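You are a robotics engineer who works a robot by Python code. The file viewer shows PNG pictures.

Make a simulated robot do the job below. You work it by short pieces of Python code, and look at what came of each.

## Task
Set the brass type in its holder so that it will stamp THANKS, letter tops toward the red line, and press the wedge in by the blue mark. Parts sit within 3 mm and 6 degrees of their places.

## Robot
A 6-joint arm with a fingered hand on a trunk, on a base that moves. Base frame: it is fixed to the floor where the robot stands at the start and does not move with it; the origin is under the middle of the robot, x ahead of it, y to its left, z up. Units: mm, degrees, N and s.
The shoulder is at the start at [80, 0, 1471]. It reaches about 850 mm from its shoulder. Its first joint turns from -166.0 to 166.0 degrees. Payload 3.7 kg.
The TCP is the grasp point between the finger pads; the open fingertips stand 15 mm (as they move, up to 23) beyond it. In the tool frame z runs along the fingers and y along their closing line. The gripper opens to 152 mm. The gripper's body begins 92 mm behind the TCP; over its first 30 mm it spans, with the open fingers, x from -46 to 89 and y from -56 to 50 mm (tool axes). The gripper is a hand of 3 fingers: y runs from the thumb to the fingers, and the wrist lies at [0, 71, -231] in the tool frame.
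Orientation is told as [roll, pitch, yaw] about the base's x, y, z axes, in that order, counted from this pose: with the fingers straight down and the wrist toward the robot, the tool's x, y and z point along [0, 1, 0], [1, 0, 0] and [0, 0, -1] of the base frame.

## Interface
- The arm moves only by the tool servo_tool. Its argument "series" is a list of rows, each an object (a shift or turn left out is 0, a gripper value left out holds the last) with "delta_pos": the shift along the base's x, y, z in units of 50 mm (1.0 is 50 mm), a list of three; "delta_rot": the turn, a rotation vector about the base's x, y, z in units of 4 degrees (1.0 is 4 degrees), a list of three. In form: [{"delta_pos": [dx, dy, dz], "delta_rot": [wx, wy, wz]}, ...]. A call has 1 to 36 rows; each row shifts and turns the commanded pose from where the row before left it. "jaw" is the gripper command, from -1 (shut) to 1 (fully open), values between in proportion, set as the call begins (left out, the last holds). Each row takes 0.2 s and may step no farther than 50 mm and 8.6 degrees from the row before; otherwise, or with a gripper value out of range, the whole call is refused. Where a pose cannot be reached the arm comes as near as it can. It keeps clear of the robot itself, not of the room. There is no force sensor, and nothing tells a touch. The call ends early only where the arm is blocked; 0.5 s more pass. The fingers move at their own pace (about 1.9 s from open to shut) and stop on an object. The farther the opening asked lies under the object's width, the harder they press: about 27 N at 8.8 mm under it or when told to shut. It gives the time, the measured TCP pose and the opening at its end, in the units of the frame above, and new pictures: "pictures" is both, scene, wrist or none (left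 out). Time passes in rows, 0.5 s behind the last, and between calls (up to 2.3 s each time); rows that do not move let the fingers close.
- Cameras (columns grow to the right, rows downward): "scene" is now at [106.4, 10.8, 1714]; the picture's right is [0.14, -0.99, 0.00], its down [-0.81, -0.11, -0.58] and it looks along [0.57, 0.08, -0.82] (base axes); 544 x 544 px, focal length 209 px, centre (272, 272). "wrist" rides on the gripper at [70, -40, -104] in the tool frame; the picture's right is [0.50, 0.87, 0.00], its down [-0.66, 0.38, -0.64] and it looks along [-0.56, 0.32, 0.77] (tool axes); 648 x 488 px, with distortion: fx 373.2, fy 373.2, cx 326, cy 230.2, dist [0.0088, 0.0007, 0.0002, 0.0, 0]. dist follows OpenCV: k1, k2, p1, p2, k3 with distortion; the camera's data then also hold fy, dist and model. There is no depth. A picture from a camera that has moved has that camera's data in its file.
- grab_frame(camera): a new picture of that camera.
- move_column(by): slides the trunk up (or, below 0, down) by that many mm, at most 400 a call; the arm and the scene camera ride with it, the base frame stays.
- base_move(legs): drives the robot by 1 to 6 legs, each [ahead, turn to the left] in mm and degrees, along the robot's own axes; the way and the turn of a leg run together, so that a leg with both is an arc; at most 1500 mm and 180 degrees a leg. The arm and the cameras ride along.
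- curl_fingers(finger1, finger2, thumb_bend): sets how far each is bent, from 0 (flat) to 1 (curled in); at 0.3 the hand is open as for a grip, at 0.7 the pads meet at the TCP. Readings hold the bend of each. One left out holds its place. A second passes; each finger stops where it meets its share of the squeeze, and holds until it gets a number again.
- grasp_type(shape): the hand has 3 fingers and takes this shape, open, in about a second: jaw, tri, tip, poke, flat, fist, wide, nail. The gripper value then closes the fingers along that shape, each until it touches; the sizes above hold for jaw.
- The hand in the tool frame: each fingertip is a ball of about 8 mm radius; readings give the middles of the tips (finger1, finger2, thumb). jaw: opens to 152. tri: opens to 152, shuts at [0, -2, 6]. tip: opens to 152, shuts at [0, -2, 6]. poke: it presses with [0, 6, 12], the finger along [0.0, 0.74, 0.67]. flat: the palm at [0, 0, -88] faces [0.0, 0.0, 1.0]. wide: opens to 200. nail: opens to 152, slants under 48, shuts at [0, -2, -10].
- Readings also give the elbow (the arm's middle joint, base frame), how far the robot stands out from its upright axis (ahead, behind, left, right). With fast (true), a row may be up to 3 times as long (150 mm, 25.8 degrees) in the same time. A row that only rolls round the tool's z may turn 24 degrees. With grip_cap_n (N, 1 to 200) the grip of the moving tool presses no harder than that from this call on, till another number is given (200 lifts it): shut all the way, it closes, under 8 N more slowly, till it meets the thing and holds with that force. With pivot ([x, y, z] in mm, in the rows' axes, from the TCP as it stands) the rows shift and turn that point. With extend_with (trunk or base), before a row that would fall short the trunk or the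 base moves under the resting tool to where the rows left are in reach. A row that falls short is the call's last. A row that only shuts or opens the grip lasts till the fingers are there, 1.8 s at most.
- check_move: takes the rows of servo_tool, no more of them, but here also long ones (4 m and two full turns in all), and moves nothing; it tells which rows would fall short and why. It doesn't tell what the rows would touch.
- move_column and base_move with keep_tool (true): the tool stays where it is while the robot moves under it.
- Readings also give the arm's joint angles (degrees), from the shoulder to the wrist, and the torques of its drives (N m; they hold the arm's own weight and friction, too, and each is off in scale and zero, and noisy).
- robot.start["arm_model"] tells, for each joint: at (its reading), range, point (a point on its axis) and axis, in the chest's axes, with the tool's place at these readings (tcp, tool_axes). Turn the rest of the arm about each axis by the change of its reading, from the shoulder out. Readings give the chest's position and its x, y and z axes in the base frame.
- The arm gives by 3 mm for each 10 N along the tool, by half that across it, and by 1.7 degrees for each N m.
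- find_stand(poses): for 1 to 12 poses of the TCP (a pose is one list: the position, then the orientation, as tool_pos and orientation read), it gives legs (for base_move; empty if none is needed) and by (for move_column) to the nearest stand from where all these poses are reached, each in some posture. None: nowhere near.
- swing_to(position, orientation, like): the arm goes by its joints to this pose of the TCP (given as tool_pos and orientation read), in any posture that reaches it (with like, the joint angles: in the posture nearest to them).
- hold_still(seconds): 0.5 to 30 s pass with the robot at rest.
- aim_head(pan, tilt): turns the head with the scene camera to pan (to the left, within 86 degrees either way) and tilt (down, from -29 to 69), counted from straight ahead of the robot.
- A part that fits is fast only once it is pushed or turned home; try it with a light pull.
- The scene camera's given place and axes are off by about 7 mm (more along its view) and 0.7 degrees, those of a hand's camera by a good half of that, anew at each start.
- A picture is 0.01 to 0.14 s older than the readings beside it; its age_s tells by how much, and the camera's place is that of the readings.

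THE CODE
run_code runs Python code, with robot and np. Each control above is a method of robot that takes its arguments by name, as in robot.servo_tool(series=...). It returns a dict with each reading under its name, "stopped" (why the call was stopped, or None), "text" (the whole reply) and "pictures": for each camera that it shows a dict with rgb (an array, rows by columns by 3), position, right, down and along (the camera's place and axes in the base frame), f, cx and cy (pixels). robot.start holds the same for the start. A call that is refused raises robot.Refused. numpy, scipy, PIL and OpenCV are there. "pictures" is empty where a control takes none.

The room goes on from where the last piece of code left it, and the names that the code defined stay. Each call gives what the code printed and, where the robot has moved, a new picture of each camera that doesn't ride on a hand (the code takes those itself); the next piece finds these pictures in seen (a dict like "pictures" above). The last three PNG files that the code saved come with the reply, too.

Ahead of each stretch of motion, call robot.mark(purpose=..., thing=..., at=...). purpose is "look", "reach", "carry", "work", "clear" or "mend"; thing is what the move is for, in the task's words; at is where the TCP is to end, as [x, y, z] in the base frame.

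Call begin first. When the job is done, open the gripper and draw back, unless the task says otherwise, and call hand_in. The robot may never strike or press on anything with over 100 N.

Request:
begin()

```text
The code runs in /workdir/runs/start0.
time: 0.0
tool_pos: [327.1, 35.7, 797.9]
orientation: [0.0, 0.1, 0.0]
gripper_width: 152.0
shape: jaw
bend: [0.3, 0.3, 0.3]
fingertips: [[73.4, 41.6, 6.2], [-72.3, 42.3, 6.3], [0.2, -84.2, 5.7]]
joint angles: [-6.3, 7.4, 0.0, 66.0, 4.4, -113.2, 6.6]
joint torques: [0.12, 6.83, 0.64, 3.84, 0.1, -0.68, 0.0]
elbow: [161.1, 7.9, 1137.2]
trunk travel left (down, up): [-831.0, 9.0]
robot x, y, heading: [0.7, -1.6, -0.1]
stands out: [452.0, 268.0, 304.0, 304.0]
chest position: [0.3, -0.2, 1471.0]
chest axes: [[1.0, 0.0, 0.0], [0.0, 1.0, 0.0], [0.0, 0.0, 1.0]]
head pan, tilt: [8.0, 54.7]
at 0 s; pictures: scene
```

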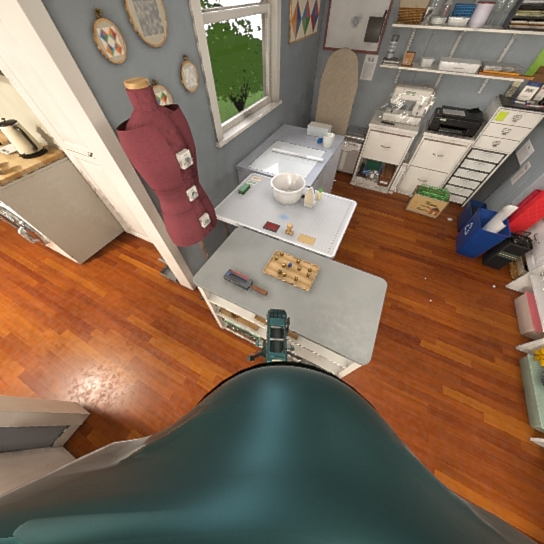

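```python
import numpy as np, cv2, json
from PIL import Image
print({k:v for k,v in robot.start.items() if k not in('pictures','text')})
s=robot.grab_frame(camera='scene'); 
print(s.keys())
p=s['pictures']['scene']
print({k:v for k,v in p.items() if k!='rgb'})
im=Image.fromarray(p['rgb']); im.crop((190,200,390,380)).resize((1200,1080),Image.BICUBIC).save('a.png')
w=robot.grab_frame(camera='wrist')['pictures']['wrist']
print({k:v for k,v in w.items() if k!='rgb'})
Image.fromarray(w['rgb']).save('w.png')
```

```text
{'stopped': None, 'time': 0.0, 'tool_pos': [327.1, 35.7, 797.9], 'orientation': [0.0, 0.1, 0.0], 'gripper_width': 152.0, 'shape': 'jaw', 'bend': [0.3, 0.3, 0.3], 'fingertips': [[73.4, 41.6, 6.2], [-72.3, 42.3, 6.3], [0.2, -84.2, 5.7]], 'joint angles': [-6.3, 7.4, 0.0, 66.0, 4.4, -113.2, 6.6], 'joint torques': [0.12, 6.83, 0.64, 3.84, 0.1, -0.68, 0.0], 'elbow': [161.1, 7.9, 1137.2], 'trunk travel left (down, up)': [-831.0, 9.0], 'robot x, y, heading': [0.7, -1.6, -0.1], 'stands out': [452.0, 268.0, 304.0, 304.0], 'chest position': [0.3, -0.2, 1471.0], 'chest axes': [[1.0, 0.0, 0.0], [0.0, 1.0, 0.0], [0.0, 0.0, 1.0]], 'head pan, tilt': [8.0, 54.7], 'arm_model': {'at': [-6.35, 7.42, 0.0, 66.03, 4.42, -113.2, 6.6], 'range': [[-164.0, 164.0], [-66.0, 124.0], [0.0, 0.0], [2.0, 147.0], [-164.0, 164.0], [-115.0, 55.0], [-172.0, 172.0]], 'point': [[80.0, 0.0, 98.3], [80.0, 0.0, 0.1], [93.1, 1.4, -101.5], [158.4, 8.7, -333.9], [228.2, 16.5, -391.3], [397.8, 35.3, -442.0], [352.8, 35.3, -495.6]], 'axis': [[0.0, 0.0, -1.0], [0.1106, -0.9939, 0.0], [0.0, 0.0, 0.0], [0.1106, -0.9939, 0.0], [0.9527, 0.106, -0.2848], [0.0885, -0.9933, -0.0738], [-0.6426, -0.0003, -0.7662]], 'slides': [False, False, False, False, False, False, False], 'tcp': [327.1, 35.3, -672.6], 'tool_axes':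 [[-0.0004, 1.0, 0.0], [1.0, 0.0004, 0.0003], [0.0003, 0.0, -1.0]]}}
dict_keys(['stopped', 'text', 'taken', 'pictures'])
{'position': array([ 106.4,   10.8, 1714. ]), 'right': array([ 0.1397, -0.9902,  0.    ]), 'down': array([-0.8079, -0.114 , -0.5781]), 'along': array([ 0.5725,  0.0808, -0.8159]), 'f': 208.8, 'cx': 272.0, 'cy': 272.0, 'age_s': 0.033}
{'position': array([288.5, 105. , 901.9]), 'right': array([8.665e-01, 4.992e-01, 6.000e-04]), 'down': array([ 0.3818, -0.6634,  0.6435]), 'along': array([ 0.3216, -0.5574, -0.7654]), 'f': 373.2, 'cx': 326.0, 'cy': 230.2, 'fy': 373.2, 'dist': array([0.0088, 0.0007, 0.0002, 0.    , 0.    ]), 'model': 'radial', 'age_s': 0.054}
at 0 s; pictures: a.png, w.png
```

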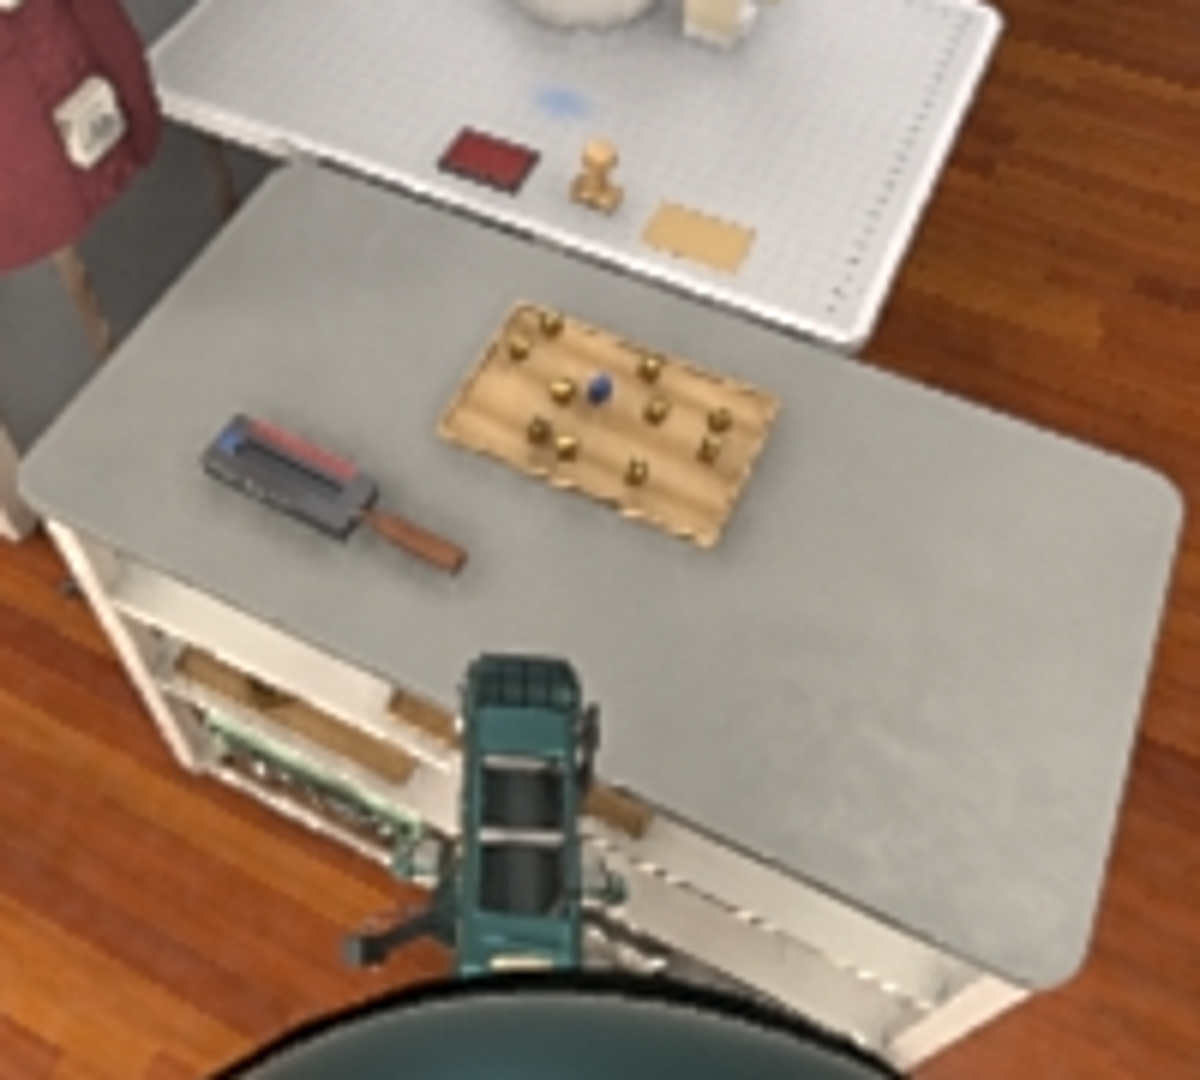

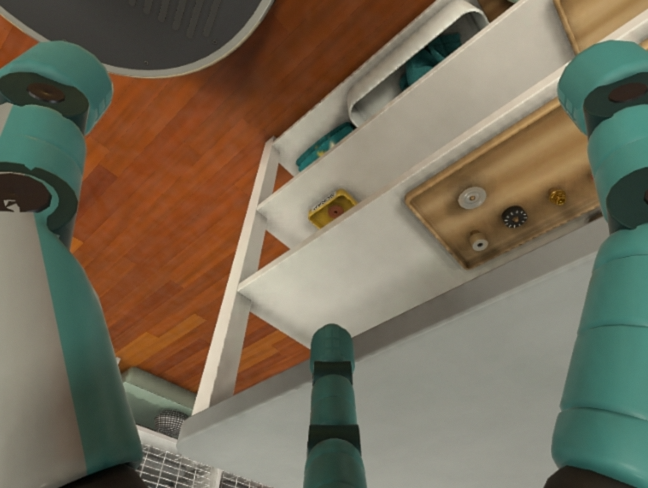

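```python
from scipy.spatial.transform import Rotation as Rot
def ray(p,u,v):
    x=(u-p['cx'])/p['f']; y=(v-p['cy'])/p.get('fy',p['f'])
    if 'dist' in p:
        K=np.array([[p['f'],0,p['cx']],[0,p['fy'],p['cy']],[0,0,1]])
        x,y=cv2.undistortPoints(np.array([[[u,v]]],float),K,np.array(p['dist'],float))[0,0]
    d=np.array(p['along'])+x*np.array(p['right'])+y*np.array(p['down'])
    return np.array(p['position'],float),d/np.linalg.norm(d)
def onz(p,u,v,z):
    o,d=ray(p,u,v); return o+d*(z-o[2])/d[2]
def proj(p,X):
    X=np.atleast_2d(X)-np.array(p['position'])
    c=np.stack([X@p['right'],X@p['down'],X@p['along']],1)
    x=c[:,0]/c[:,2]; y=c[:,1]/c[:,2]
    if 'dist' in p:
        k1,k2,p1,p2,k3=p['dist']; r2=x*x+y*y; g=1+k1*r2+k2*r2*r2+k3*r2**3
        x,y=x*g+2*p1*x*y+p2*(r2+2*x*x), y*g+p1*(r2+2*y*y)+2*p2*x*y
    return np.stack([p['cx']+p['f']*x,p['cy']+p.get('fy',p['f'])*y],1)
def tri(rs):
    A=np.zeros((3,3));b=np.zeros(3)
    for o,d in rs:
        M=np.eye(3)-np.outer(d,d);A+=M;b+=M@o
    X=np.linalg.solve(A,b)
    return X,[round(float(np.linalg.norm(np.cross(X-o,d))),2) for o,d in rs]
np.set_printoptions(precision=2,suppress=True,linewidth=160)
S0=p;W0=w
print(tri([ray(S0,190+1070/6,200+985/6),ray(W0,179,440)]))
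for z in (700,750,800,850):
    print(z)
    print(' scene edge',[onz(S0,190+a/6,200+b/6,z)[:2] for a,b in [(30,500),(450,700),(1030,985),(1085,960),(1180,500),(290,165)]])
    print(' wrist edge',[onz(W0,a,b,z)[:2] for a,b in [(185,452),(305,387),(450,320),(595,252)]])
```

```text
(array([ 369.33, -382.8 ,  725.21]), [4.02, 4.02])
700
 scene edge [array([677.42, 537.11]), array([532.68, 107.51]), array([ 367.57, -362.91]), array([ 391.72, -406.41]), array([ 830.89, -550.7 ]), array([1163.53,  398.36])]
 wrist edge [array([ 404.68, -491.44]), array([ 464.93, -246.86]), array([520.2 , -77.23]), array([556.37,  39.02])]
750
 scene edge [array([649.26, 511.16]), array([511.66, 102.74]), array([ 354.7 , -344.49]), array([ 377.65, -385.84]), array([ 795.16, -523.01]), array([1111.4 ,  379.25])]
 wrist edge [array([ 375.91, -343.73]), array([ 421.24, -159.73]), array([462.82, -32.1 ]), array([490.03,  55.36])]
800
 scene edge [array([621.1, 485.2]), array([490.64,  97.97]), array([ 341.82, -326.06]), array([ 363.58, -365.26]), array([ 759.44, -495.32]), array([1059.28,  360.14])]
 wrist edge [array([ 347.14, -196.03]), array([377.54, -72.59]), array([405.44,  13.03]), array([423.69,  71.7 ])]
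850
 scene edge [array([592.95, 459.25]), array([469.62,  93.2 ]), array([ 328.94, -307.63]), array([ 349.51, -344.69]), array([ 723.71, -467.64]), array([1007.15,  341.03])]
 wrist edge [array([318.37, -48.32]), array([333.85,  14.55]), array([348.06,  58.16]), array([357.36,  88.04])]
at 0 s; pictures: none, as the robot has not moved
```

```python
def sc(a,b,z): return onz(S0,190+a/6,200+b/6,z)
print('holder',[sc(a,b,770) for a,b in [(240,415),(203,457),(345,530),(378,487),(460,560),(232,438)]])
print('tray',[sc(a,b,760) for a,b in [(523,300),(440,432),(712,545),(780,402)]])
T0=[(550,322),(518,347),(562,390),(650,367),(657,410),(720,420),(708,450),(540,432),(567,447),(637,472),(599,388)]
for a,b in T0: print(sc(a,b,770))
AM=robot.start['arm_model']
q0=np.array(AM['at']);PT=np.array(AM['point']);AX=np.array(AM['axis']);RG=np.array(AM['range'])
IDX=[0,1,3,4,5,6]
R00=np.array([[0,1,0],[1,0,0],[0,0,-1.]]).T
def oriR(o): return Rot.from_euler('xyz',o,degrees=True).as_matrix()@R00
def fk(q,full=False):
    R=np.eye(3);t=np.zeros(3);pts=[];axs=[]
    for i in IDX:
        a=AX[i]/np.linalg.norm(AX[i])
        pts.append(R@PT[i]+t);axs.append(R@a)
        Ri=Rot.from_rotvec(a*np.radians(q[i]-q0[i])).as_matrix()
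        t=R@(PT[i]-Ri@PT[i])+t;R=R@Ri
    P=R@np.array(AM['tcp'])+t;RR=R@np.array(AM['tool_axes']).T
    return (P,RR,pts,axs) if full else (P,RR)
def ik(P,R,qs,it=60):
    q=np.array(qs,float)
    for k in range(it):
        p,r,pts,axs=fk(q,True)
        e=np.r_[P-p,200*Rot.from_matrix(R@r.T).as_rotvec()]
        if np.linalg.norm(e)<0.05: break
        J=np.array([np.r_[np.cross(a,p-c),200*a] for c,a in zip(pts,axs)]).T
        dq=np.degrees(J.T@np.linalg.solve(J@J.T+25*np.eye(6),e))
        m=np.abs(dq).max()
        if m>15:dq*=15/m
        q[IDX]+=dq
        q=np.clip(q,RG[:,0],RG[:,1])
    return q,np.linalg.norm(e)
print(fk(q0))
```

```text
holder [array([755.19, 339.69, 770.  ]), array([704.39, 360.99, 770.  ]), array([646.75, 216.97, 770.  ]), array([694.74, 196.96, 770.  ]), array([631.16, 112.7 , 770.  ]), array([728.65, 340.3 , 770.  ])]
tray [array([941.74,  97.12, 760.  ]), array([769.02, 153.33, 760.  ]), array([ 682.47, -102.8 ,  760.  ]), array([ 848.57, -160.6 ,  760.  ])]
[908.23  66.28 770.  ]
[872.38  93.43 770.  ]
[826.25  45.52 770.  ]
[865.58 -35.04 770.  ]
[815.31 -44.98 770.  ]
[ 811.94 -103.73  770.  ]
[776.4  -94.07 770.  ]
[774.98  60.39 770.  ]
[761.71  33.92 770.  ]
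[743.24 -31.57 770.  ]
[833.51  11.08 770.  ]
(array([ 327.1,   35.3, -672.6]), array([[-0.,  1.,  0.],
       [ 1.,  0.,  0.],
       [ 0.,  0., -1.]]))
at 0 s; pictures: none, as the robot has not moved
```

```python
import time
def wrap(a): return (a+180)%360-180
# analytic seeds
def ik_all(P,R):
    # P in chest frame
    sols=[]
    Wp=P+R@np.array([0,71,-231.])
    az=np.degrees(np.arctan2(Wp[1],Wp[0]-80))
    for q5,q6,q7 in [(0,-80,0),(70,-70,90),(-70,-70,-90),(70,-70,-90),(-70,-70,90),(0,-30,160),(0,-30,-160),(120,40,0),(-120,40,0),(0,30,160),(0,30,-160)]:
        q,e=ik(P,R,[-az,30,0,60,q5,q6,q7],40)
        if e<0.5 and not any(np.abs(q-s).max()<3 for s in sols): sols.append(q)
    return sols
t=time.time()
for ch in (1050,1200,1300):
  for d in (380,500,620):
    out=[]
    for yaw in range(0,181,30):
        ss=ik_all(np.array([80+d,0,775.-ch]),oriR([0,0,yaw]))
        out.append(f"{yaw}:"+"|".join(str(np.round(s[[1,3,4,5,6]]).astype(int).tolist()).replace(' ','') for s in ss))
    print(ch,d,' '.join(out))
print(time.time()-t)
for z in (150,250,350): print([onz(W0,a,b,z)[:2] for a,b in [(100,70),(150,77),(200,68),(245,40),(272,3)]])
```

```text
1050 380 0: 30: 60: 90: 120: 150: 180:
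1050 500 0: 30: 60: 90: 120:[45,93,-40,-114,-137] 150:[42,101,-22,-107,-159] 180:
1050 620 0: 30: 60: 90: 120:[68,41,-36,-90,-120] 150:[60,59,-21,-84,-151] 180:
1200 380 0: 30: 60: 90: 120:[14,112,-39,-106,-128] 150:[10,118,-22,-94,-152] 180:
1200 500 0: 30: 60: 90:[40,68,-42,-109,-96] 120:[33,81,-37,-95,-122] 150:[28,89,-22,-83,-150] 180:
1200 620 0: 30: 60: 90: 120: 150:[54,39,-24,-60,-140] 180:
1300 380 0: 30: 60: 90:[15,88,-41,-107,-91] 120:[9,97,-37,-90,-115] 150:[4,103,-23,-74,-144] 180:
1300 500 0: 30: 60: 90:[40,45,-40,-92,-81] 120:[31,62,-37,-78,-110] 150:[25,73,-24,-65,-142] 180:
1300 620 0: 30: 60: 90: 120: 150: 180:
27.981563091278076
[array([  25.7 , -310.26]), array([ 111.74, -275.38]), array([ 190.79, -210.18]), array([ 247.14, -120.83]), array([265.69, -42.51])]
[array([  60.65, -255.03]), array([ 135.25, -224.79]), array([ 203.79, -168.26]), array([252.64, -90.8 ]), array([268.72, -22.9 ])]
[array([  95.61, -199.8 ]), array([ 158.76, -174.2 ]), array([ 216.78, -126.34]), array([258.14, -60.76]), array([271.76,  -3.28])]
at 0 s; pictures: none, as the robot has not moved
```

```python
th=np.radians(-19); N=np.array([np.cos(th),np.sin(th),0]); L=np.array([-np.sin(th),np.cos(th),0])
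def nl(X): return np.array([X@N,X@L,X[2]])
print('foot wrist',nl(onz(W0,272,139,0)),nl(onz(W0,440,2,50)),nl(onz(W0,290,128,50)))
print('foot scene',nl(sc(195,770,0)),nl(sc(400,865,30)))
print('edge',[nl(sc(a,b,750)) for a,b in [(30,500),(450,700),(1030,985)]],[nl(onz(W0,a,b,750)) for a,b in [(305,387),(450,320),(595,252)]])
c=155*N+290*L; print(c)
img=cv2.resize(S0['rgb'],None,fx=2,fy=2,interpolation=cv2.INTER_CUBIC).copy()
for z in (0,250):
    pts=np.array([c+[270*np.cos(a),270*np.sin(a),z] for a in np.linspace(0,6.283,60)])
    cv2.polylines(img,[(proj(S0,pts)*2).astype(np.int32)],True,(0,255,0) if z==0 else (255,255,0),1)
Image.fromarray(img).save('a.png')
```

```text
foot wrist [ 482.64 -206.14    0.  ] [484.42 276.74  50.  ] [ 477.75 -130.13   50.  ]
foot scene [469.53 704.29   0.  ] [479.15 376.5   30.  ]
edge [array([447.47, 694.69, 750.  ]), array([450.34, 263.72, 750.  ]), array([ 447.53, -210.24,  750.  ])] [array([450.29, -13.88, 750.  ]), array([448.06, 120.32, 750.  ]), array([445.31, 211.88, 750.  ])]
[240.97 223.74   0.  ]
at 0 s; pictures: a.png
```

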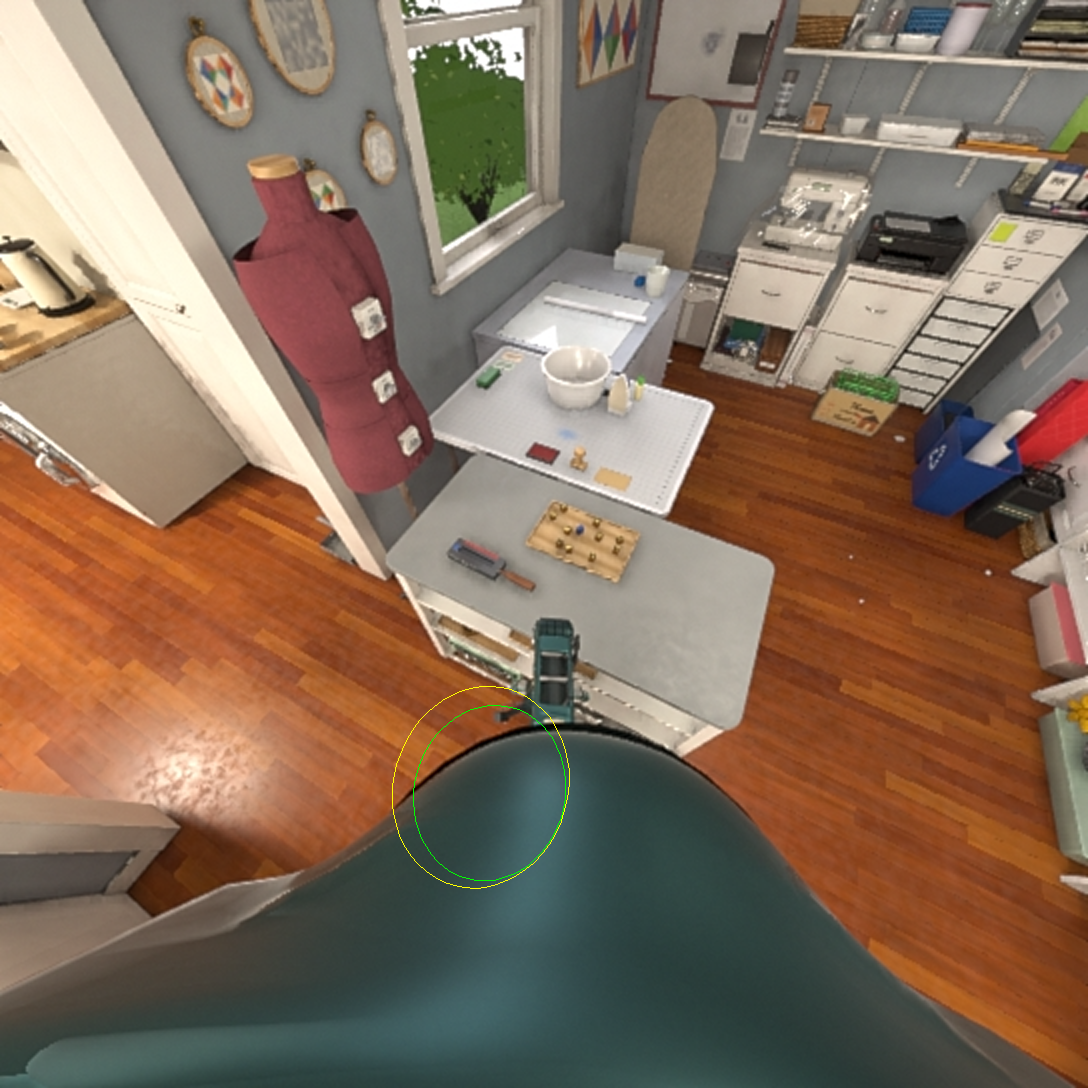

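```python
u=lambda v:np.array(v,float)/np.linalg.norm(v)
def rv(a,deg):
    a=u(a);t=np.radians(deg);K=np.array([[0,-a[2],a[1]],[a[2],0,-a[0]],[-a[1],a[0],0]])
    return np.eye(3)+np.sin(t)*K+(1-np.cos(t))*K@K
SH=np.array([80,0,0.]);WR0=PT[5];R0t=np.array(AM['tool_axes']).T
WT=R0t.T@(WR0-np.array(AM['tcp']))
az0=np.arctan2(WR0[1],WR0[0]-80);er=np.array([np.cos(az0),np.sin(az0),0])
E2=np.array([(PT[3]-SH)@er,PT[3][2]]);F2=np.array([(WR0-SH)@er,WR0[2]])-E2
L1=np.linalg.norm(E2);L2=np.linalg.norm(F2);a1=np.arctan2(E2[1],E2[0]);a2=np.arctan2(F2[1],F2[0])
def aik(P,R,branch=-1):
    W=P+R@WT-SH;r=np.hypot(W[0],W[1]);D=np.hypot(r,W[2])
    c=(D*D-L1*L1-L2*L2)/(2*L1*L2)
    if abs(c)>1:return None,-99
    b=np.arccos(c);b1=np.arctan2(W[2],r)-np.arctan2(L2*np.sin(b),L1+L2*np.cos(b))
    q=q0.copy();q[0]=wrap(q0[0]-np.degrees(np.arctan2(W[1],W[0])-az0));q[1]=q0[1]+np.degrees(b1-a1);q[3]=q0[3]+np.degrees(b-(a2-a1))
    R3=rv(AX[0],q[0]-q0[0])@rv(AX[1],q[1]-q0[1])@rv(AX[3],q[3]-q0[3])
    M=R3.T@R@R0t.T
    f=u(AX[4]);g=u(AX[5]);h=u(AX[6]);h2=M@h
    q[5]=branch*np.degrees(np.arccos(np.clip(f@h2,-1,1)))
    h1=rv(g,q[5]-q0[5])@h
    def ang(ax,a,b):
        a=a-ax*(a@ax);b=b-ax*(b@ax);return np.degrees(np.arctan2(np.cross(a,b)@ax,a@b))
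    d5=ang(f,h1,h2);q[4]=wrap(q0[4]+d5)
    M7=(rv(f,d5)@rv(g,q[5]-q0[5])).T@M
    q[6]=wrap(q0[6]+ang(h,g,M7@g))
    mar=min(np.min((q-RG[:,0])[IDX]),np.min((RG[:,1]-q)[IDX]))
    return q,mar
print(aik(*fk(q0)),aik(np.array([580,0,775-1200.]),oriR([0,0,120])))
for d in (340,380,420,470,520,560,600):
    print('d',d)
    for ch in (1100,1150,1200,1250,1300,1350,1400,1450):
        ok=[y for y in range(0,181,2) if aik(np.array([80+d,0,775.-ch]),oriR([0,0,y]))[1]>1.5 and aik(np.array([80+d,0,820.-ch]),oriR([0,0,y]))[1]>1.5]
        print('  ',ch,(ok[0],ok[-1],len(ok)) if ok else None,end='')
    print()
STATE={'r':robot.start}
def cur():
    r=STATE['r'];return np.array(r['tool_pos'],float),oriR(r['orientation'])
def rows_between(P0,R0,P1,R1,step=45,dstep=8.3,n=None):
    w=Rot.from_matrix(R1@R0.T).as_rotvec(degrees=True)
    if n is None:n=max(1,int(np.ceil(np.linalg.norm(P1-P0)/step)),int(np.ceil(np.linalg.norm(w)/dstep)))
    return [{'delta_pos':((P1-P0)/n/50).tolist(),'delta_rot':(w/n/4).tolist()} for _ in range(n)]
P,R=cur()
rows=rows_between(P,R,np.array([400,0,960.]),oriR([0,0,135]))
print(len(rows),robot.check_move(series=rows)['text'])
```

```text
(array([  -6.35,    7.42,    0.  ,   66.03,    4.42, -113.21,    6.6 ]), np.float64(1.7947027268010771)) (array([  -7.53,   32.92,    0.  ,   80.75,  -36.58,  -94.73, -121.87]), np.float64(20.268817350703785))
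d 340
   1100 None   1150 None   1200 (128, 168, 21)   1250 (110, 170, 31)   1300 (96, 170, 38)   1350 (82, 172, 46)   1400 (66, 172, 54)   1450 (28, 174, 74)
d 380
   1100 None   1150 (148, 164, 9)   1200 (120, 168, 25)   1250 (104, 170, 34)   1300 (92, 170, 40)   1350 (76, 172, 49)   1400 (56, 172, 59)   1450 (68, 174, 54)
d 420
   1100 None   1150 (132, 166, 18)   1200 (112, 168, 29)   1250 (98, 170, 37)   1300 (84, 170, 44)   1350 (68, 172, 53)   1400 (58, 172, 58)   1450 (102, 174, 37)
d 470
   1100 (134, 164, 16)   1150 (116, 166, 26)   1200 (100, 168, 35)   1250 (88, 170, 42)   1300 (72, 170, 50)   1350 (70, 172, 52)   1400 (102, 172, 36)   1450 (146, 174, 15)
d 520
   1100 (112, 166, 28)   1150 (100, 168, 35)   1200 (86, 170, 43)   1250 (64, 170, 54)   1300 (86, 172, 44)   1350 (112, 172, 31)   1400 (148, 174, 14)   1450 None
d 560
   1100 (94, 168, 38)   1150 (78, 168, 46)   1200 (82, 170, 45)   1250 (98, 170, 37)   1300 (118, 172, 28)   1350 (152, 172, 11)   1400 None   1450 None
d 600
   1100 (94, 168, 38)   1150 (102, 170, 35)   1200 (114, 170, 29)   1250 (132, 172, 21)   1300 (170, 172, 2)   1350 None   1400 None   1450 None
17 would fall short: row 2, 3, 4, 5, 6, 7, 8, 9, 10, 11 (row 2: joint 5 at its end (1 is at the shoulder); short by 12.0 mm and 8.0 degrees; another posture of the arm reaches the last pose; with extend_with the robot looks for a place from which the rows are in reach)
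fingertips at the last pose, as now bent (base frame): [[319.0, -22.0, 954.0], [422.0, 81.0, 954.0], [460.0, -60.0, 953.0]]
at 0 s; pictures: scene
```

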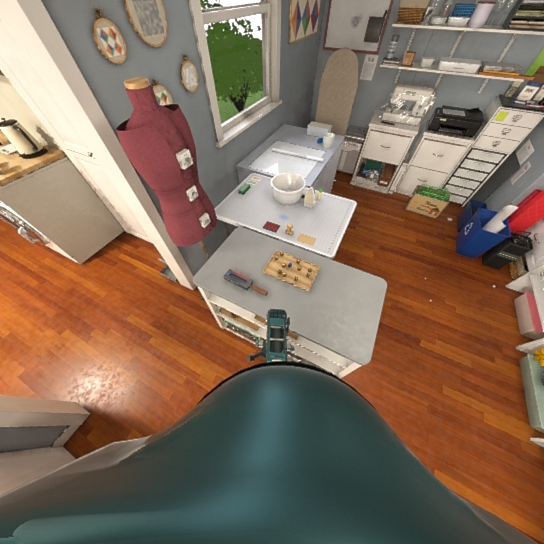

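```python
def chest(r=None):
    r=r or STATE['r'];return np.array(r['chest position'],float),np.array(r['chest axes'],float).T
def to_chest(P,R,dz=0):
    c,A=chest();return A.T@(P-c-[0,0,dz]),A.T@R
def from_chest(P,R):
    c,A=chest();return c+A@P,A@R
def poses_to_rows(ps):
    return [{'delta_pos':((b[0]-a[0])/50).tolist(),'delta_rot':(Rot.from_matrix(b[1]@a[1].T).as_rotvec(degrees=True)/4).tolist()} for a,b in zip(ps[:-1],ps[1:])]
def resample(dense,step=46,dstep=8.2):
    s=[0]
    for a,b in zip(dense[:-1],dense[1:]):
        s.append(s[-1]+max(np.linalg.norm(b[0]-a[0])/step,np.degrees(Rot.from_matrix(b[1]@a[1].T).magnitude())/dstep))
    s=np.array(s);n=max(1,int(np.ceil(s[-1])));out=[dense[0]]
    for k in range(1,n+1):
        t=s[-1]*k/n;i=min(np.searchsorted(s,t-1e-9),len(s)-1);i=max(i,1);f=(t-s[i-1])/max(s[i]-s[i-1],1e-9)
        a,b=dense[i-1],dense[i]
        out.append((a[0]+f*(b[0]-a[0]),Rot.from_rotvec(f*Rot.from_matrix(b[1]@a[1].T).as_rotvec()).as_matrix()@a[1]))
    return out
def jpath(qa,qb,n=100): return [from_chest(*fk(qa+(qb-qa)*t)) for t in np.linspace(0,1,n)]
def show(r,keys=('time','stopped','tool_pos','orientation','gripper_width','fingertips','joint angles','robot x, y, heading','chest position')):
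    STATE['r']=r;print({k:r.get(k) for k in keys})
Pg,Rg=np.array([400,0,950.]),oriR([0,0,135])
qg,m=aik(*to_chest(Pg,Rg));print(qg,m)
ps=resample(jpath(q0,qg));print([np.round(a[0]).tolist() for a in ps])
rows=poses_to_rows(ps);c=robot.check_move(series=rows);print(c['text'])
if 'short' not in c['text'].split('\n')[0] or 'no row' in c['text']:
    robot.mark(purpose='reach',thing='brass type (lift the hand over table height)',at=Pg.tolist())
    r=robot.servo_tool(series=rows);show(r);print(r['text'])
```

```text
[ -10.57   -3.28    0.    112.33  -32.17  -84.63 -128.46] 30.36797416777526
[[327.0, 35.0, 798.0], [342.0, 41.0, 802.0], [355.0, 48.0, 807.0], [366.0, 54.0, 813.0], [375.0, 59.0, 820.0], [383.0, 64.0, 828.0], [389.0, 68.0, 836.0], [393.0, 71.0, 845.0], [397.0, 73.0, 853.0], [399.0, 73.0, 862.0], [400.0, 72.0, 870.0], [400.0, 69.0, 879.0], [400.0, 64.0, 888.0], [399.0, 57.0, 896.0], [399.0, 49.0, 905.0], [399.0, 39.0, 915.0], [399.0, 27.0, 926.0], [399.0, 14.0, 937.0], [400.0, 0.0, 950.0]]
every row is in reach
fingertips at the last pose, as now bent (base frame): [[318.0, -22.0, 944.0], [421.0, 82.0, 944.0], [459.0, -59.0, 944.0]]
{'time': 4.1, 'stopped': None, 'tool_pos': [398.6, 0.7, 951.4], 'orientation': [0.3, 0.0, 135.1], 'gripper_width': 152.0, 'fingertips': [[73.4, 41.6, 6.2], [-72.3, 42.3, 6.3], [0.2, -84.2, 5.7]], 'joint angles': [-10.7, -3.3, 0.0, 112.7, -32.2, -85.1, -128.8], 'robot x, y, heading': [0.7, -1.6, -0.1], 'chest position': [0.3, -0.3, 1471.0]}
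time: 4.1
tool_pos: [398.6, 0.7, 951.4]
orientation: [0.3, 0.0, 135.1]
gripper_width: 152.0
shape: jaw
bend: [0.3, 0.3, 0.3]
fingertips: [[73.4, 41.6, 6.2], [-72.3, 42.3, 6.3], [0.2, -84.2, 5.7]]
joint angles: [-10.7, -3.3, 0.0, 112.7, -32.2, -85.1, -128.8]
joint torques: [0.03, 5.75, 0.6, 4.99, -0.47, 0.21, 0.05]
elbow: [95.3, 3.6, 1128.0]
joints allow a turn about the tool's z of: [50.0, -30.0]
trunk travel left (down, up): [-831.0, 9.0]
robot x, y, heading: [0.7, -1.6, -0.1]
stands out: [472.0, 268.0, 304.0, 304.0]
chest position: [0.3, -0.3, 1471.0]
chest axes: [[1.0, 0.0, 0.0], [0.0, 1.0, 0.0001], [0.0, -0.0001, 1.0]]
head pan, tilt: [8.0, 54.7]
at 4 s; pictures: scene
```

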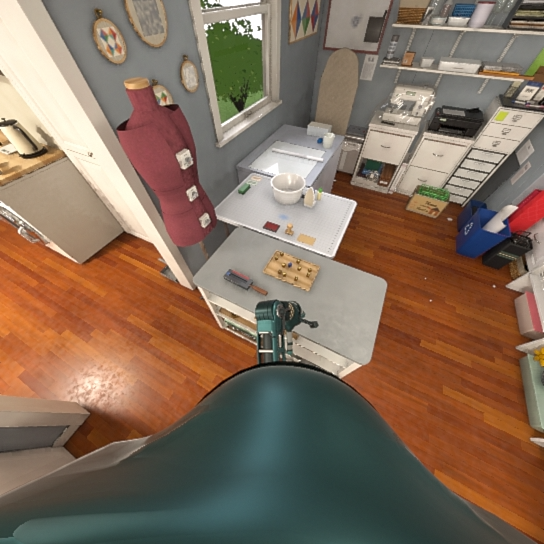

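```python
print('post foot',onz(S0,194,288,0),nl(onz(S0,194,288,0)))
for z in (700,850,1000): print('form bottom',z,onz(S0,188,243,z),nl(onz(S0,188,243,z)))
for z in (1300,1450): print('form shoulder',z,onz(S0,120,128,z), onz(S0,138,85,z))
W1=robot.grab_frame(camera='wrist')['pictures']['wrist'];Image.fromarray(W1['rgb']).resize((1296,976),Image.BICUBIC).save('w.png')
```

```text
post foot [1019.8   891.45    0.  ] [ 674.01 1174.89    0.  ]
form bottom 700 [972.77 693.12 700.  ] [694.11 972.06 700.  ]
form bottom 850 [844.61 592.18 850.  ] [605.79 834.9  850.  ]
form bottom 1000 [ 716.44  491.25 1000.  ] [ 517.48  697.74 1000.  ]
form shoulder 1300 [1126.47  884.28 1300.  ] [1781.52 1147.13 1300.  ]
form shoulder 1450 [ 756.88  567.8  1450.  ] [1174.59  735.42 1450.  ]
at 4 s; pictures: w.png
```

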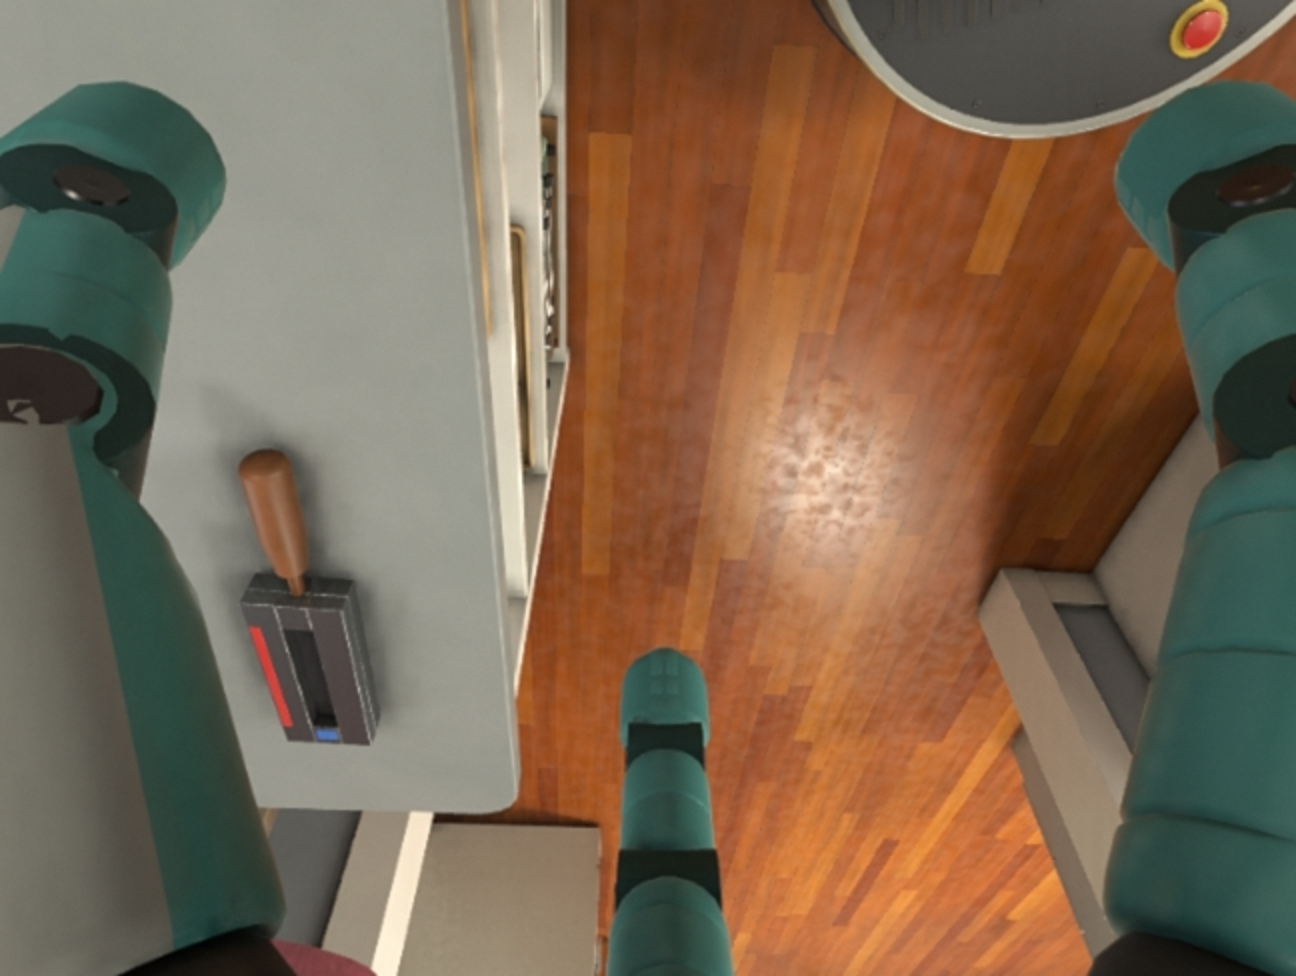

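```python
for z in (768,775):
    print(z,[nl(onz(W1,a/2,b/2,z))[:2] for a,b in [(243,604),(344,609),(370,744),(286,741),(285,630),(312,631),(336,727),(314,726)]])
print('edge',[nl(onz(W1,a/2,b/2,750))[:2] for a,b in [(456,10),(490,400),(518,770)]])
print('form',nl(tri([ray(W1,155,474),ray(S0,180,243)])[0]))
robot.mark(purpose='reach',thing='brass type (drive to the table)',at=[633,89,951])
r=robot.base_move(legs=[[0,40.7],[336,0],[0,-59.6]]);show(r);print(r['text'])
W2=robot.grab_frame(camera='wrist')['pictures']['wrist'];Image.fromarray(W2['rgb']).resize((1296,976),Image.BICUBIC).save('w.png')
```

```text
768 [array([600.5, 417. ]), array([541.76, 417.68]), array([551.97, 573.08]), array([611.87, 572.73]), array([581.69, 440.68]), array([565.4 , 440.58]), array([572.16, 551.28]), array([587.4 , 550.94])]
775 [array([595.23, 408.04]), array([537.92, 408.7 ]), array([547.88, 560.31]), array([606.32, 559.97]), array([576.88, 431.14]), array([560.98, 431.04]), array([567.57, 539.04]), array([582.44, 538.71])]
edge [array([449.05, 101.52]), array([448.3 , 270.16]), array([449.52, 638.82])]
form [647.41 944.51 780.51]
{'time': 10.8, 'stopped': None, 'tool_pos': [636.8, 94.6, 950.0], 'orientation': [0.0, -0.1, 116.3], 'gripper_width': 152.0, 'fingertips': [[73.4, 41.6, 6.2], [-72.3, 42.3, 6.3], [0.2, -84.2, 5.7]], 'joint angles': [-10.7, -3.3, 0.0, 112.6, -32.2, -85.0, -128.6], 'robot x, y, heading': [259.5, 220.2, -18.6], 'chest position': [259.1, 220.5, 1471.3]}
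time: 10.8
tool_pos: [636.8, 94.6, 950.0]
orientation: [0.0, -0.1, 116.3]
gripper_width: 152.0
shape: jaw
bend: [0.3, 0.3, 0.3]
fingertips: [[73.4, 41.6, 6.2], [-72.3, 42.3, 6.3], [0.2, -84.2, 5.7]]
joint angles: [-10.7, -3.3, 0.0, 112.6, -32.2, -85.0, -128.6]
joint torques: [-0.24, 5.67, 0.64, 4.86, -0.55, 0.23, 0.05]
elbow: [349.3, 193.1, 1129.4]
trunk travel left (down, up): [-831.0, 9.0]
robot x, y, heading: [259.5, 220.2, -18.6]
stands out: [471.0, 268.0, 304.0, 304.0]
chest position: [259.1, 220.5, 1471.3]
chest axes: [[0.948, -0.3184, 0.0], [0.3184, 0.948, 0.0], [0.0, 0.0, 1.0]]
head pan, tilt: [8.0, 54.7]
at 11 s; pictures: scene, w.png
```

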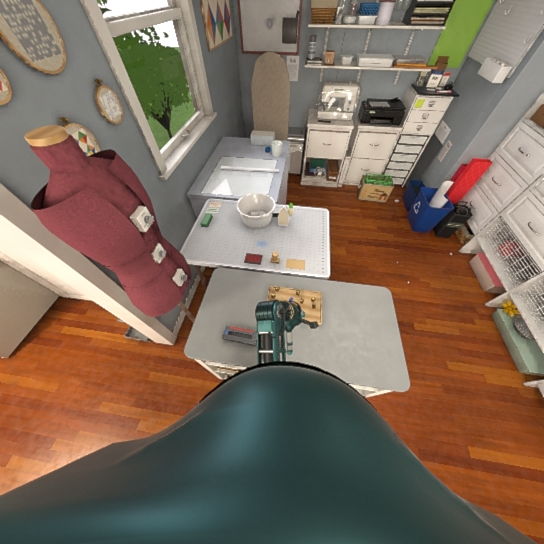

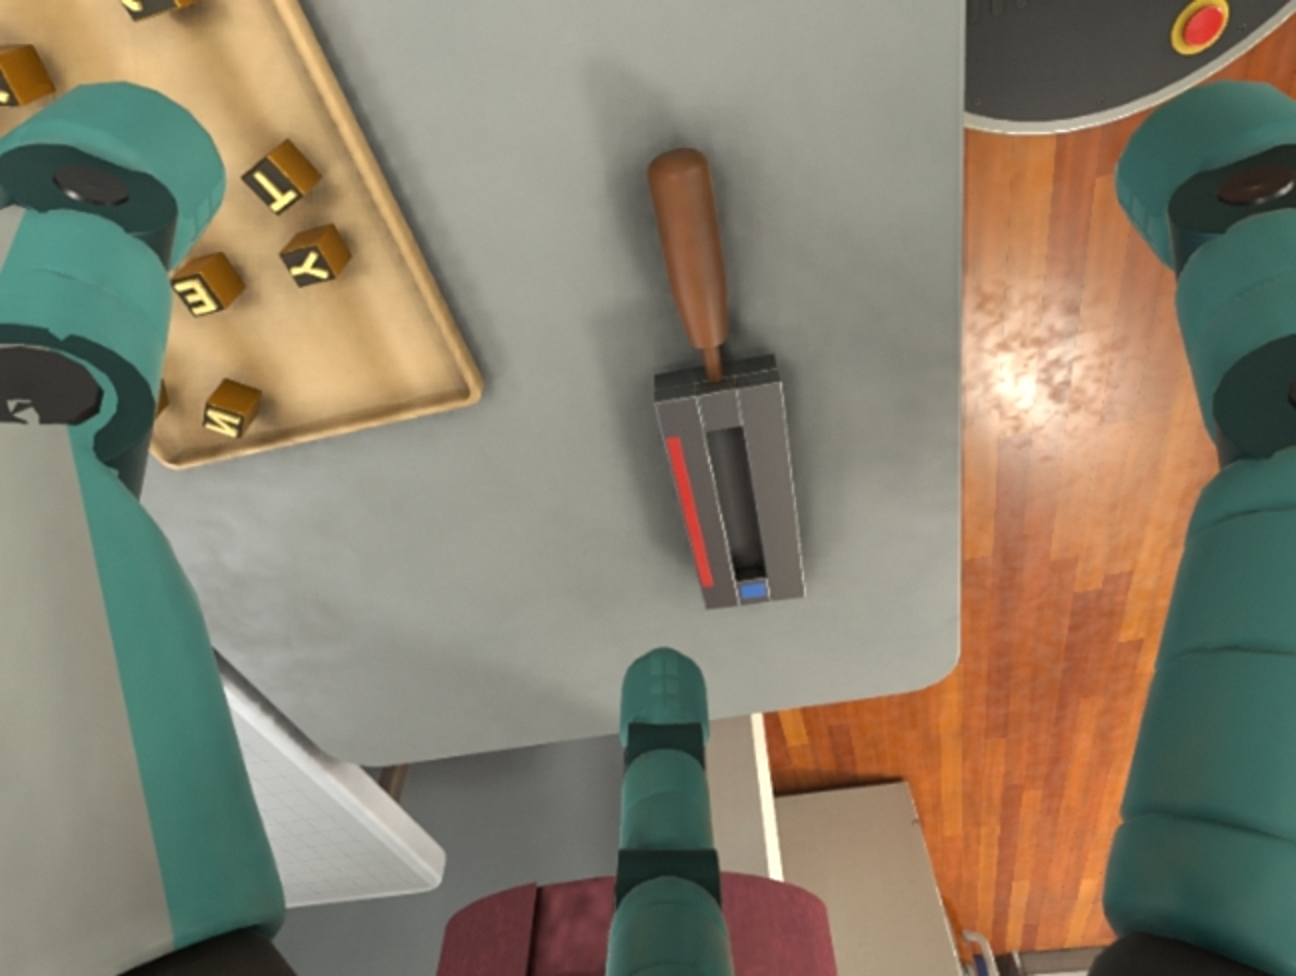

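```python
S2=seen['scene']
for nm,a,b in [('T',270,188),('Y',306,266),('E',197,296),('N',222,421)]:
    print(nm,[nl(onz(W2,a/2,b/2,z)) for z in (772,780)])
print('holder',[nl(onz(W2,a/2,b/2,770))[:2] for a,b in [(655,401),(780,380),(804,596),(707,608),(706,431),(742,426),(766,577),(738,579)]])
print('edge',[nl(onz(W2,a/2,b/2,750))[:2] for a,b in [(965,10),(962,400),(959,650)]])
print('shoulder',nl(from_chest(SH,np.eye(3))[0]))
# camera in tool frame
P,R=cur()
CP=R.T@(W2['position']-P);CR=R.T@np.array([W2['right'],W2['down'],W2['along']]).T
print(CP,CR)
def camat(P,R):
    A=R@CR;return dict(position=P+R@CP,right=A[:,0],down=A[:,1],along=A[:,2],f=373.2,fy=373.2,cx=326.,cy=230.2,dist=W2['dist'])
def Xnl(n,l,z): return n*N+l*L+np.array([0,0,z])
def Ryaw(t): return oriR([0,0,t-19])   # yaw in the table frame
g=W2['rgb'].astype(int)
mask=np.zeros((488,648),np.uint8)
for poly in [[(0,55),(60,38),(115,75),(112,105),(88,140),(72,250),(105,310),(145,460),(145,488),(0,488)],[(648,45),(600,38),(556,80),(585,135),(605,230),(580,290),(550,460),(550,488),(648,488)],[(310,335),(332,320),(356,335),(366,488),(302,488)]]:
    cv2.fillPoly(mask,[np.array(poly,np.int32)],1)
mask[0]=mask[-1]=1;mask[:,0]=mask[:,-1]=1
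DT=cv2.distanceTransform(1-mask,cv2.DIST_L2,3)
objs=np.array([sc(a,b,770) for a,b in T0]);objs[:,2]=778
res=[]
for yaw in (100,115,135):
  for z in (860,880,900,920):
    best=(-1,)
    for n in range(660,840,10):
      for l in range(200,400,10):
        uv=proj(camat(Xnl(n,l,z),Ryaw(yaw)),objs)
        if (uv<0).any() or (uv[:,0]>647).any() or (uv[:,1]>487).any():continue
        m=DT[uv[:,1].astype(int),uv[:,0].astype(int)].min()
        if m>best[0]:best=(m,n,l)
    if len(best)>1: print(yaw,z,best,[round(aik(*to_chest(Xnl(best[1],best[2],z),Ryaw(yaw),dz))[1]) for dz in (-100,-150,-200,-250)])
```

```text
T [array([716.75, 282.06, 772.  ]), array([712.1 , 280.26, 780.  ])]
Y [array([720.68, 313.54, 772.  ]), array([715.92, 310.85, 780.  ])]
E [array([771.5, 314.2, 772. ]), array([765.3, 311.5, 780. ])]
N [array([801.02, 373.57, 772.  ]), array([793.98, 369.18, 780.  ])]
holder [array([601.02, 415.29]), array([542.84, 418.36]), array([551.14, 573.26]), array([608.55, 569.62]), array([581.62, 438.66]), array([564.28, 440.05]), array([570.13, 550.97]), array([585.96, 548.61])]
edge [array([456.58, 293.21]), array([456.05, 467.29]), array([456.64, 680.92])]
shoulder [ 253.2   293.45 1471.3 ]
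[  69.04  -41.33 -104.87] [[ 0.5  -0.66 -0.55]
 [ 0.86  0.38  0.32]
 [-0.   -0.64  0.77]]
100 860 (np.float32(58.25505), 760, 200) [32, 24, 16, 10]
100 880 (np.float32(59.259125), 750, 200) [27, 19, 12, 6]
100 900 (np.float32(59.834927), 740, 200) [22, 15, 8, 2]
100 920 (np.float32(62.159225), 730, 200) [18, 11, 5, -1]
115 860 (np.float32(32.98961), 780, 200) [42, 33, 25, 18]
115 880 (np.float32(37.51181), 770, 200) [37, 28, 21, 14]
115 900 (np.float32(40.180202), 710, 220) [25, 17, 10, 3]
115 920 (np.float32(50.615), 710, 220) [22, 14, 7, 1]
135 860 (np.float32(24.647406), 720, 220) [35, 30, 24, 16]
135 880 (np.float32(36.29001), 720, 210) [32, 27, 22, 13]
135 900 (np.float32(43.93), 710, 200) [28, 24, 18, 10]
135 920 (np.float32(43.550808), 700, 200) [26, 22, 13, 5]
at 11 s; pictures: none, as the robot has not moved
```

```python
def lin(a,b,n=30):
    w=Rot.from_matrix(b[1]@a[1].T).as_rotvec()
    return [(a[0]+t*(b[0]-a[0]),Rot.from_rotvec(t*w).as_matrix()@a[1]) for t in np.linspace(0,1,n)]
def wpic(name=None,scale=2):
    w=robot.grab_frame(camera='wrist')['pictures']['wrist'];w['tool']=cur();w['tips']=STATE['r'].get('fingertips')
    if name:Image.fromarray(w['rgb']).resize((648*scale,488*scale),Image.BICUBIC).save(name)
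    return w
W2['tool']=cur()
Pg=Xnl(750,215,872);Rg=Ryaw(100)
robot.mark(purpose='reach',thing='brass type T',at=Pg.tolist())
r=robot.move_column(by=-140,keep_tool=True);show(r)
rows=poses_to_rows(resample(lin(cur(),(Pg,Rg)),step=40))
r=robot.servo_tool(series=rows);show(r);print(Pg)
W3=wpic('w.png')
```

```text
{'time': 13.5, 'stopped': None, 'tool_pos': [636.9, 94.5, 950.5], 'orientation': [0.0, -0.1, 116.4], 'gripper_width': 152.0, 'fingertips': [[73.4, 41.6, 6.2], [-72.3, 42.3, 6.3], [0.2, -84.2, 5.7]], 'joint angles': [-10.5, 8.2, 0.0, 133.4, -34.9, -112.1, -146.5], 'robot x, y, heading': [259.5, 220.2, -18.5], 'chest position': [258.5, 221.1, 1330.9]}
{'time': 15.1, 'stopped': None, 'tool_pos': [780.6, -41.8, 872.0], 'orientation': [0.5, 0.1, 80.8], 'gripper_width': 152.0, 'fingertips': [[73.4, 41.6, 6.2], [-72.3, 42.3, 6.3], [0.2, -84.2, 5.7]], 'joint angles': [1.5, 35.2, 0.0, 69.1, -39.4, -94.5, -107.7], 'robot x, y, heading': [259.5, 220.2, -18.5], 'chest position': [260.1, 220.9, 1331.2]}
[779.14 -40.89 872.  ]
at 15 s; pictures: scene, w.png
```

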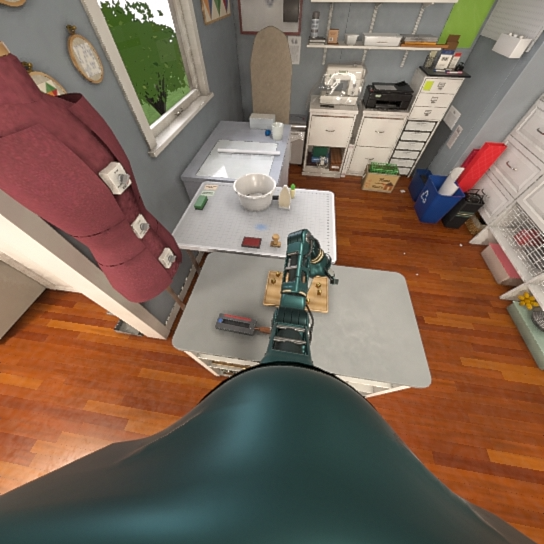

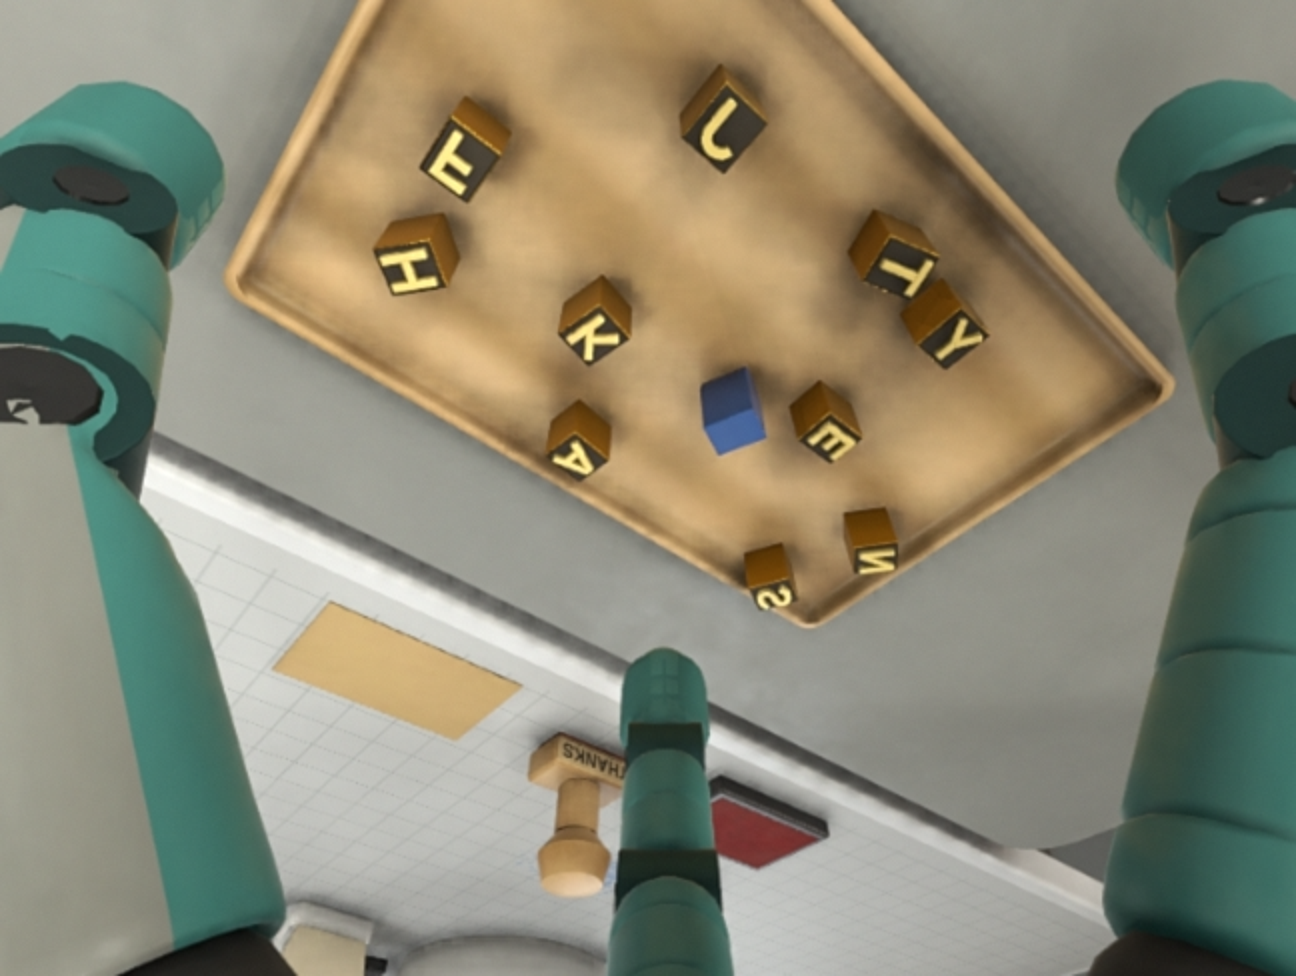

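```python
def crop(w,u0,v0,u1,v1,s,name=None,draw=None):
    im=cv2.resize(w['rgb'][v0:v1,u0:u1],None,fx=s,fy=s,interpolation=cv2.INTER_CUBIC).copy()
    if draw:
        for poly,col in draw:
            pp=((proj(w,np.array(poly))+0.5-[u0,v0])*s-0.5)
            cv2.polylines(im,[np.round(pp*16).astype(np.int32)],True,col,1,cv2.LINE_AA,4)
    if name:Image.fromarray(im).save(name)
    return im
def ortho(w,z,n0,n1,l0,l1,s):
    nn,ll=np.meshgrid(np.arange(n1,n0,-1/s),np.arange(l1,l0,-1/s),indexing='ij')
    X=nn[...,None]*N+ll[...,None]*L+np.array([0,0,z])
    uv=proj(w,X.reshape(-1,3)).reshape(nn.shape+(2,)).astype(np.float32)
    return cv2.remap(w['rgb'],uv[...,0],uv[...,1],cv2.INTER_CUBIC)
for nm,a,b in [('T',(270,188),(900,270)),('Y',(306,266),(954,341)),('E',(197,296),(831,440)),('N',(222,421),(876,559))]:
    X,e=tri([ray(W2,a[0]/2-.25,a[1]/2-.25),ray(W3,b[0]/2-.25,b[1]/2-.25)]);print(nm,nl(X),e)
X,e=tri([ray(W2,482/2,394/2),ray(W3,1172/2,387/2)]);print('tray corner',nl(X),e)
Image.fromarray(ortho(W3,778,670,870,130,410,5)).save('o.png')
crop(W3,340,90,510,240,7,'a.png');
```

```text
T [718.36 282.66 770.02] [0.46, 0.46]
Y [722.38 314.46 770.56] [0.85, 0.85]
E [774.18 315.32 769.7 ] [0.79, 0.79]
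N [802.98 374.47 770.79] [0.71, 0.71]
tray corner [686.38 403.05 752.9 ] [1.59, 1.59]
at 15 s; pictures: o.png, a.png
```

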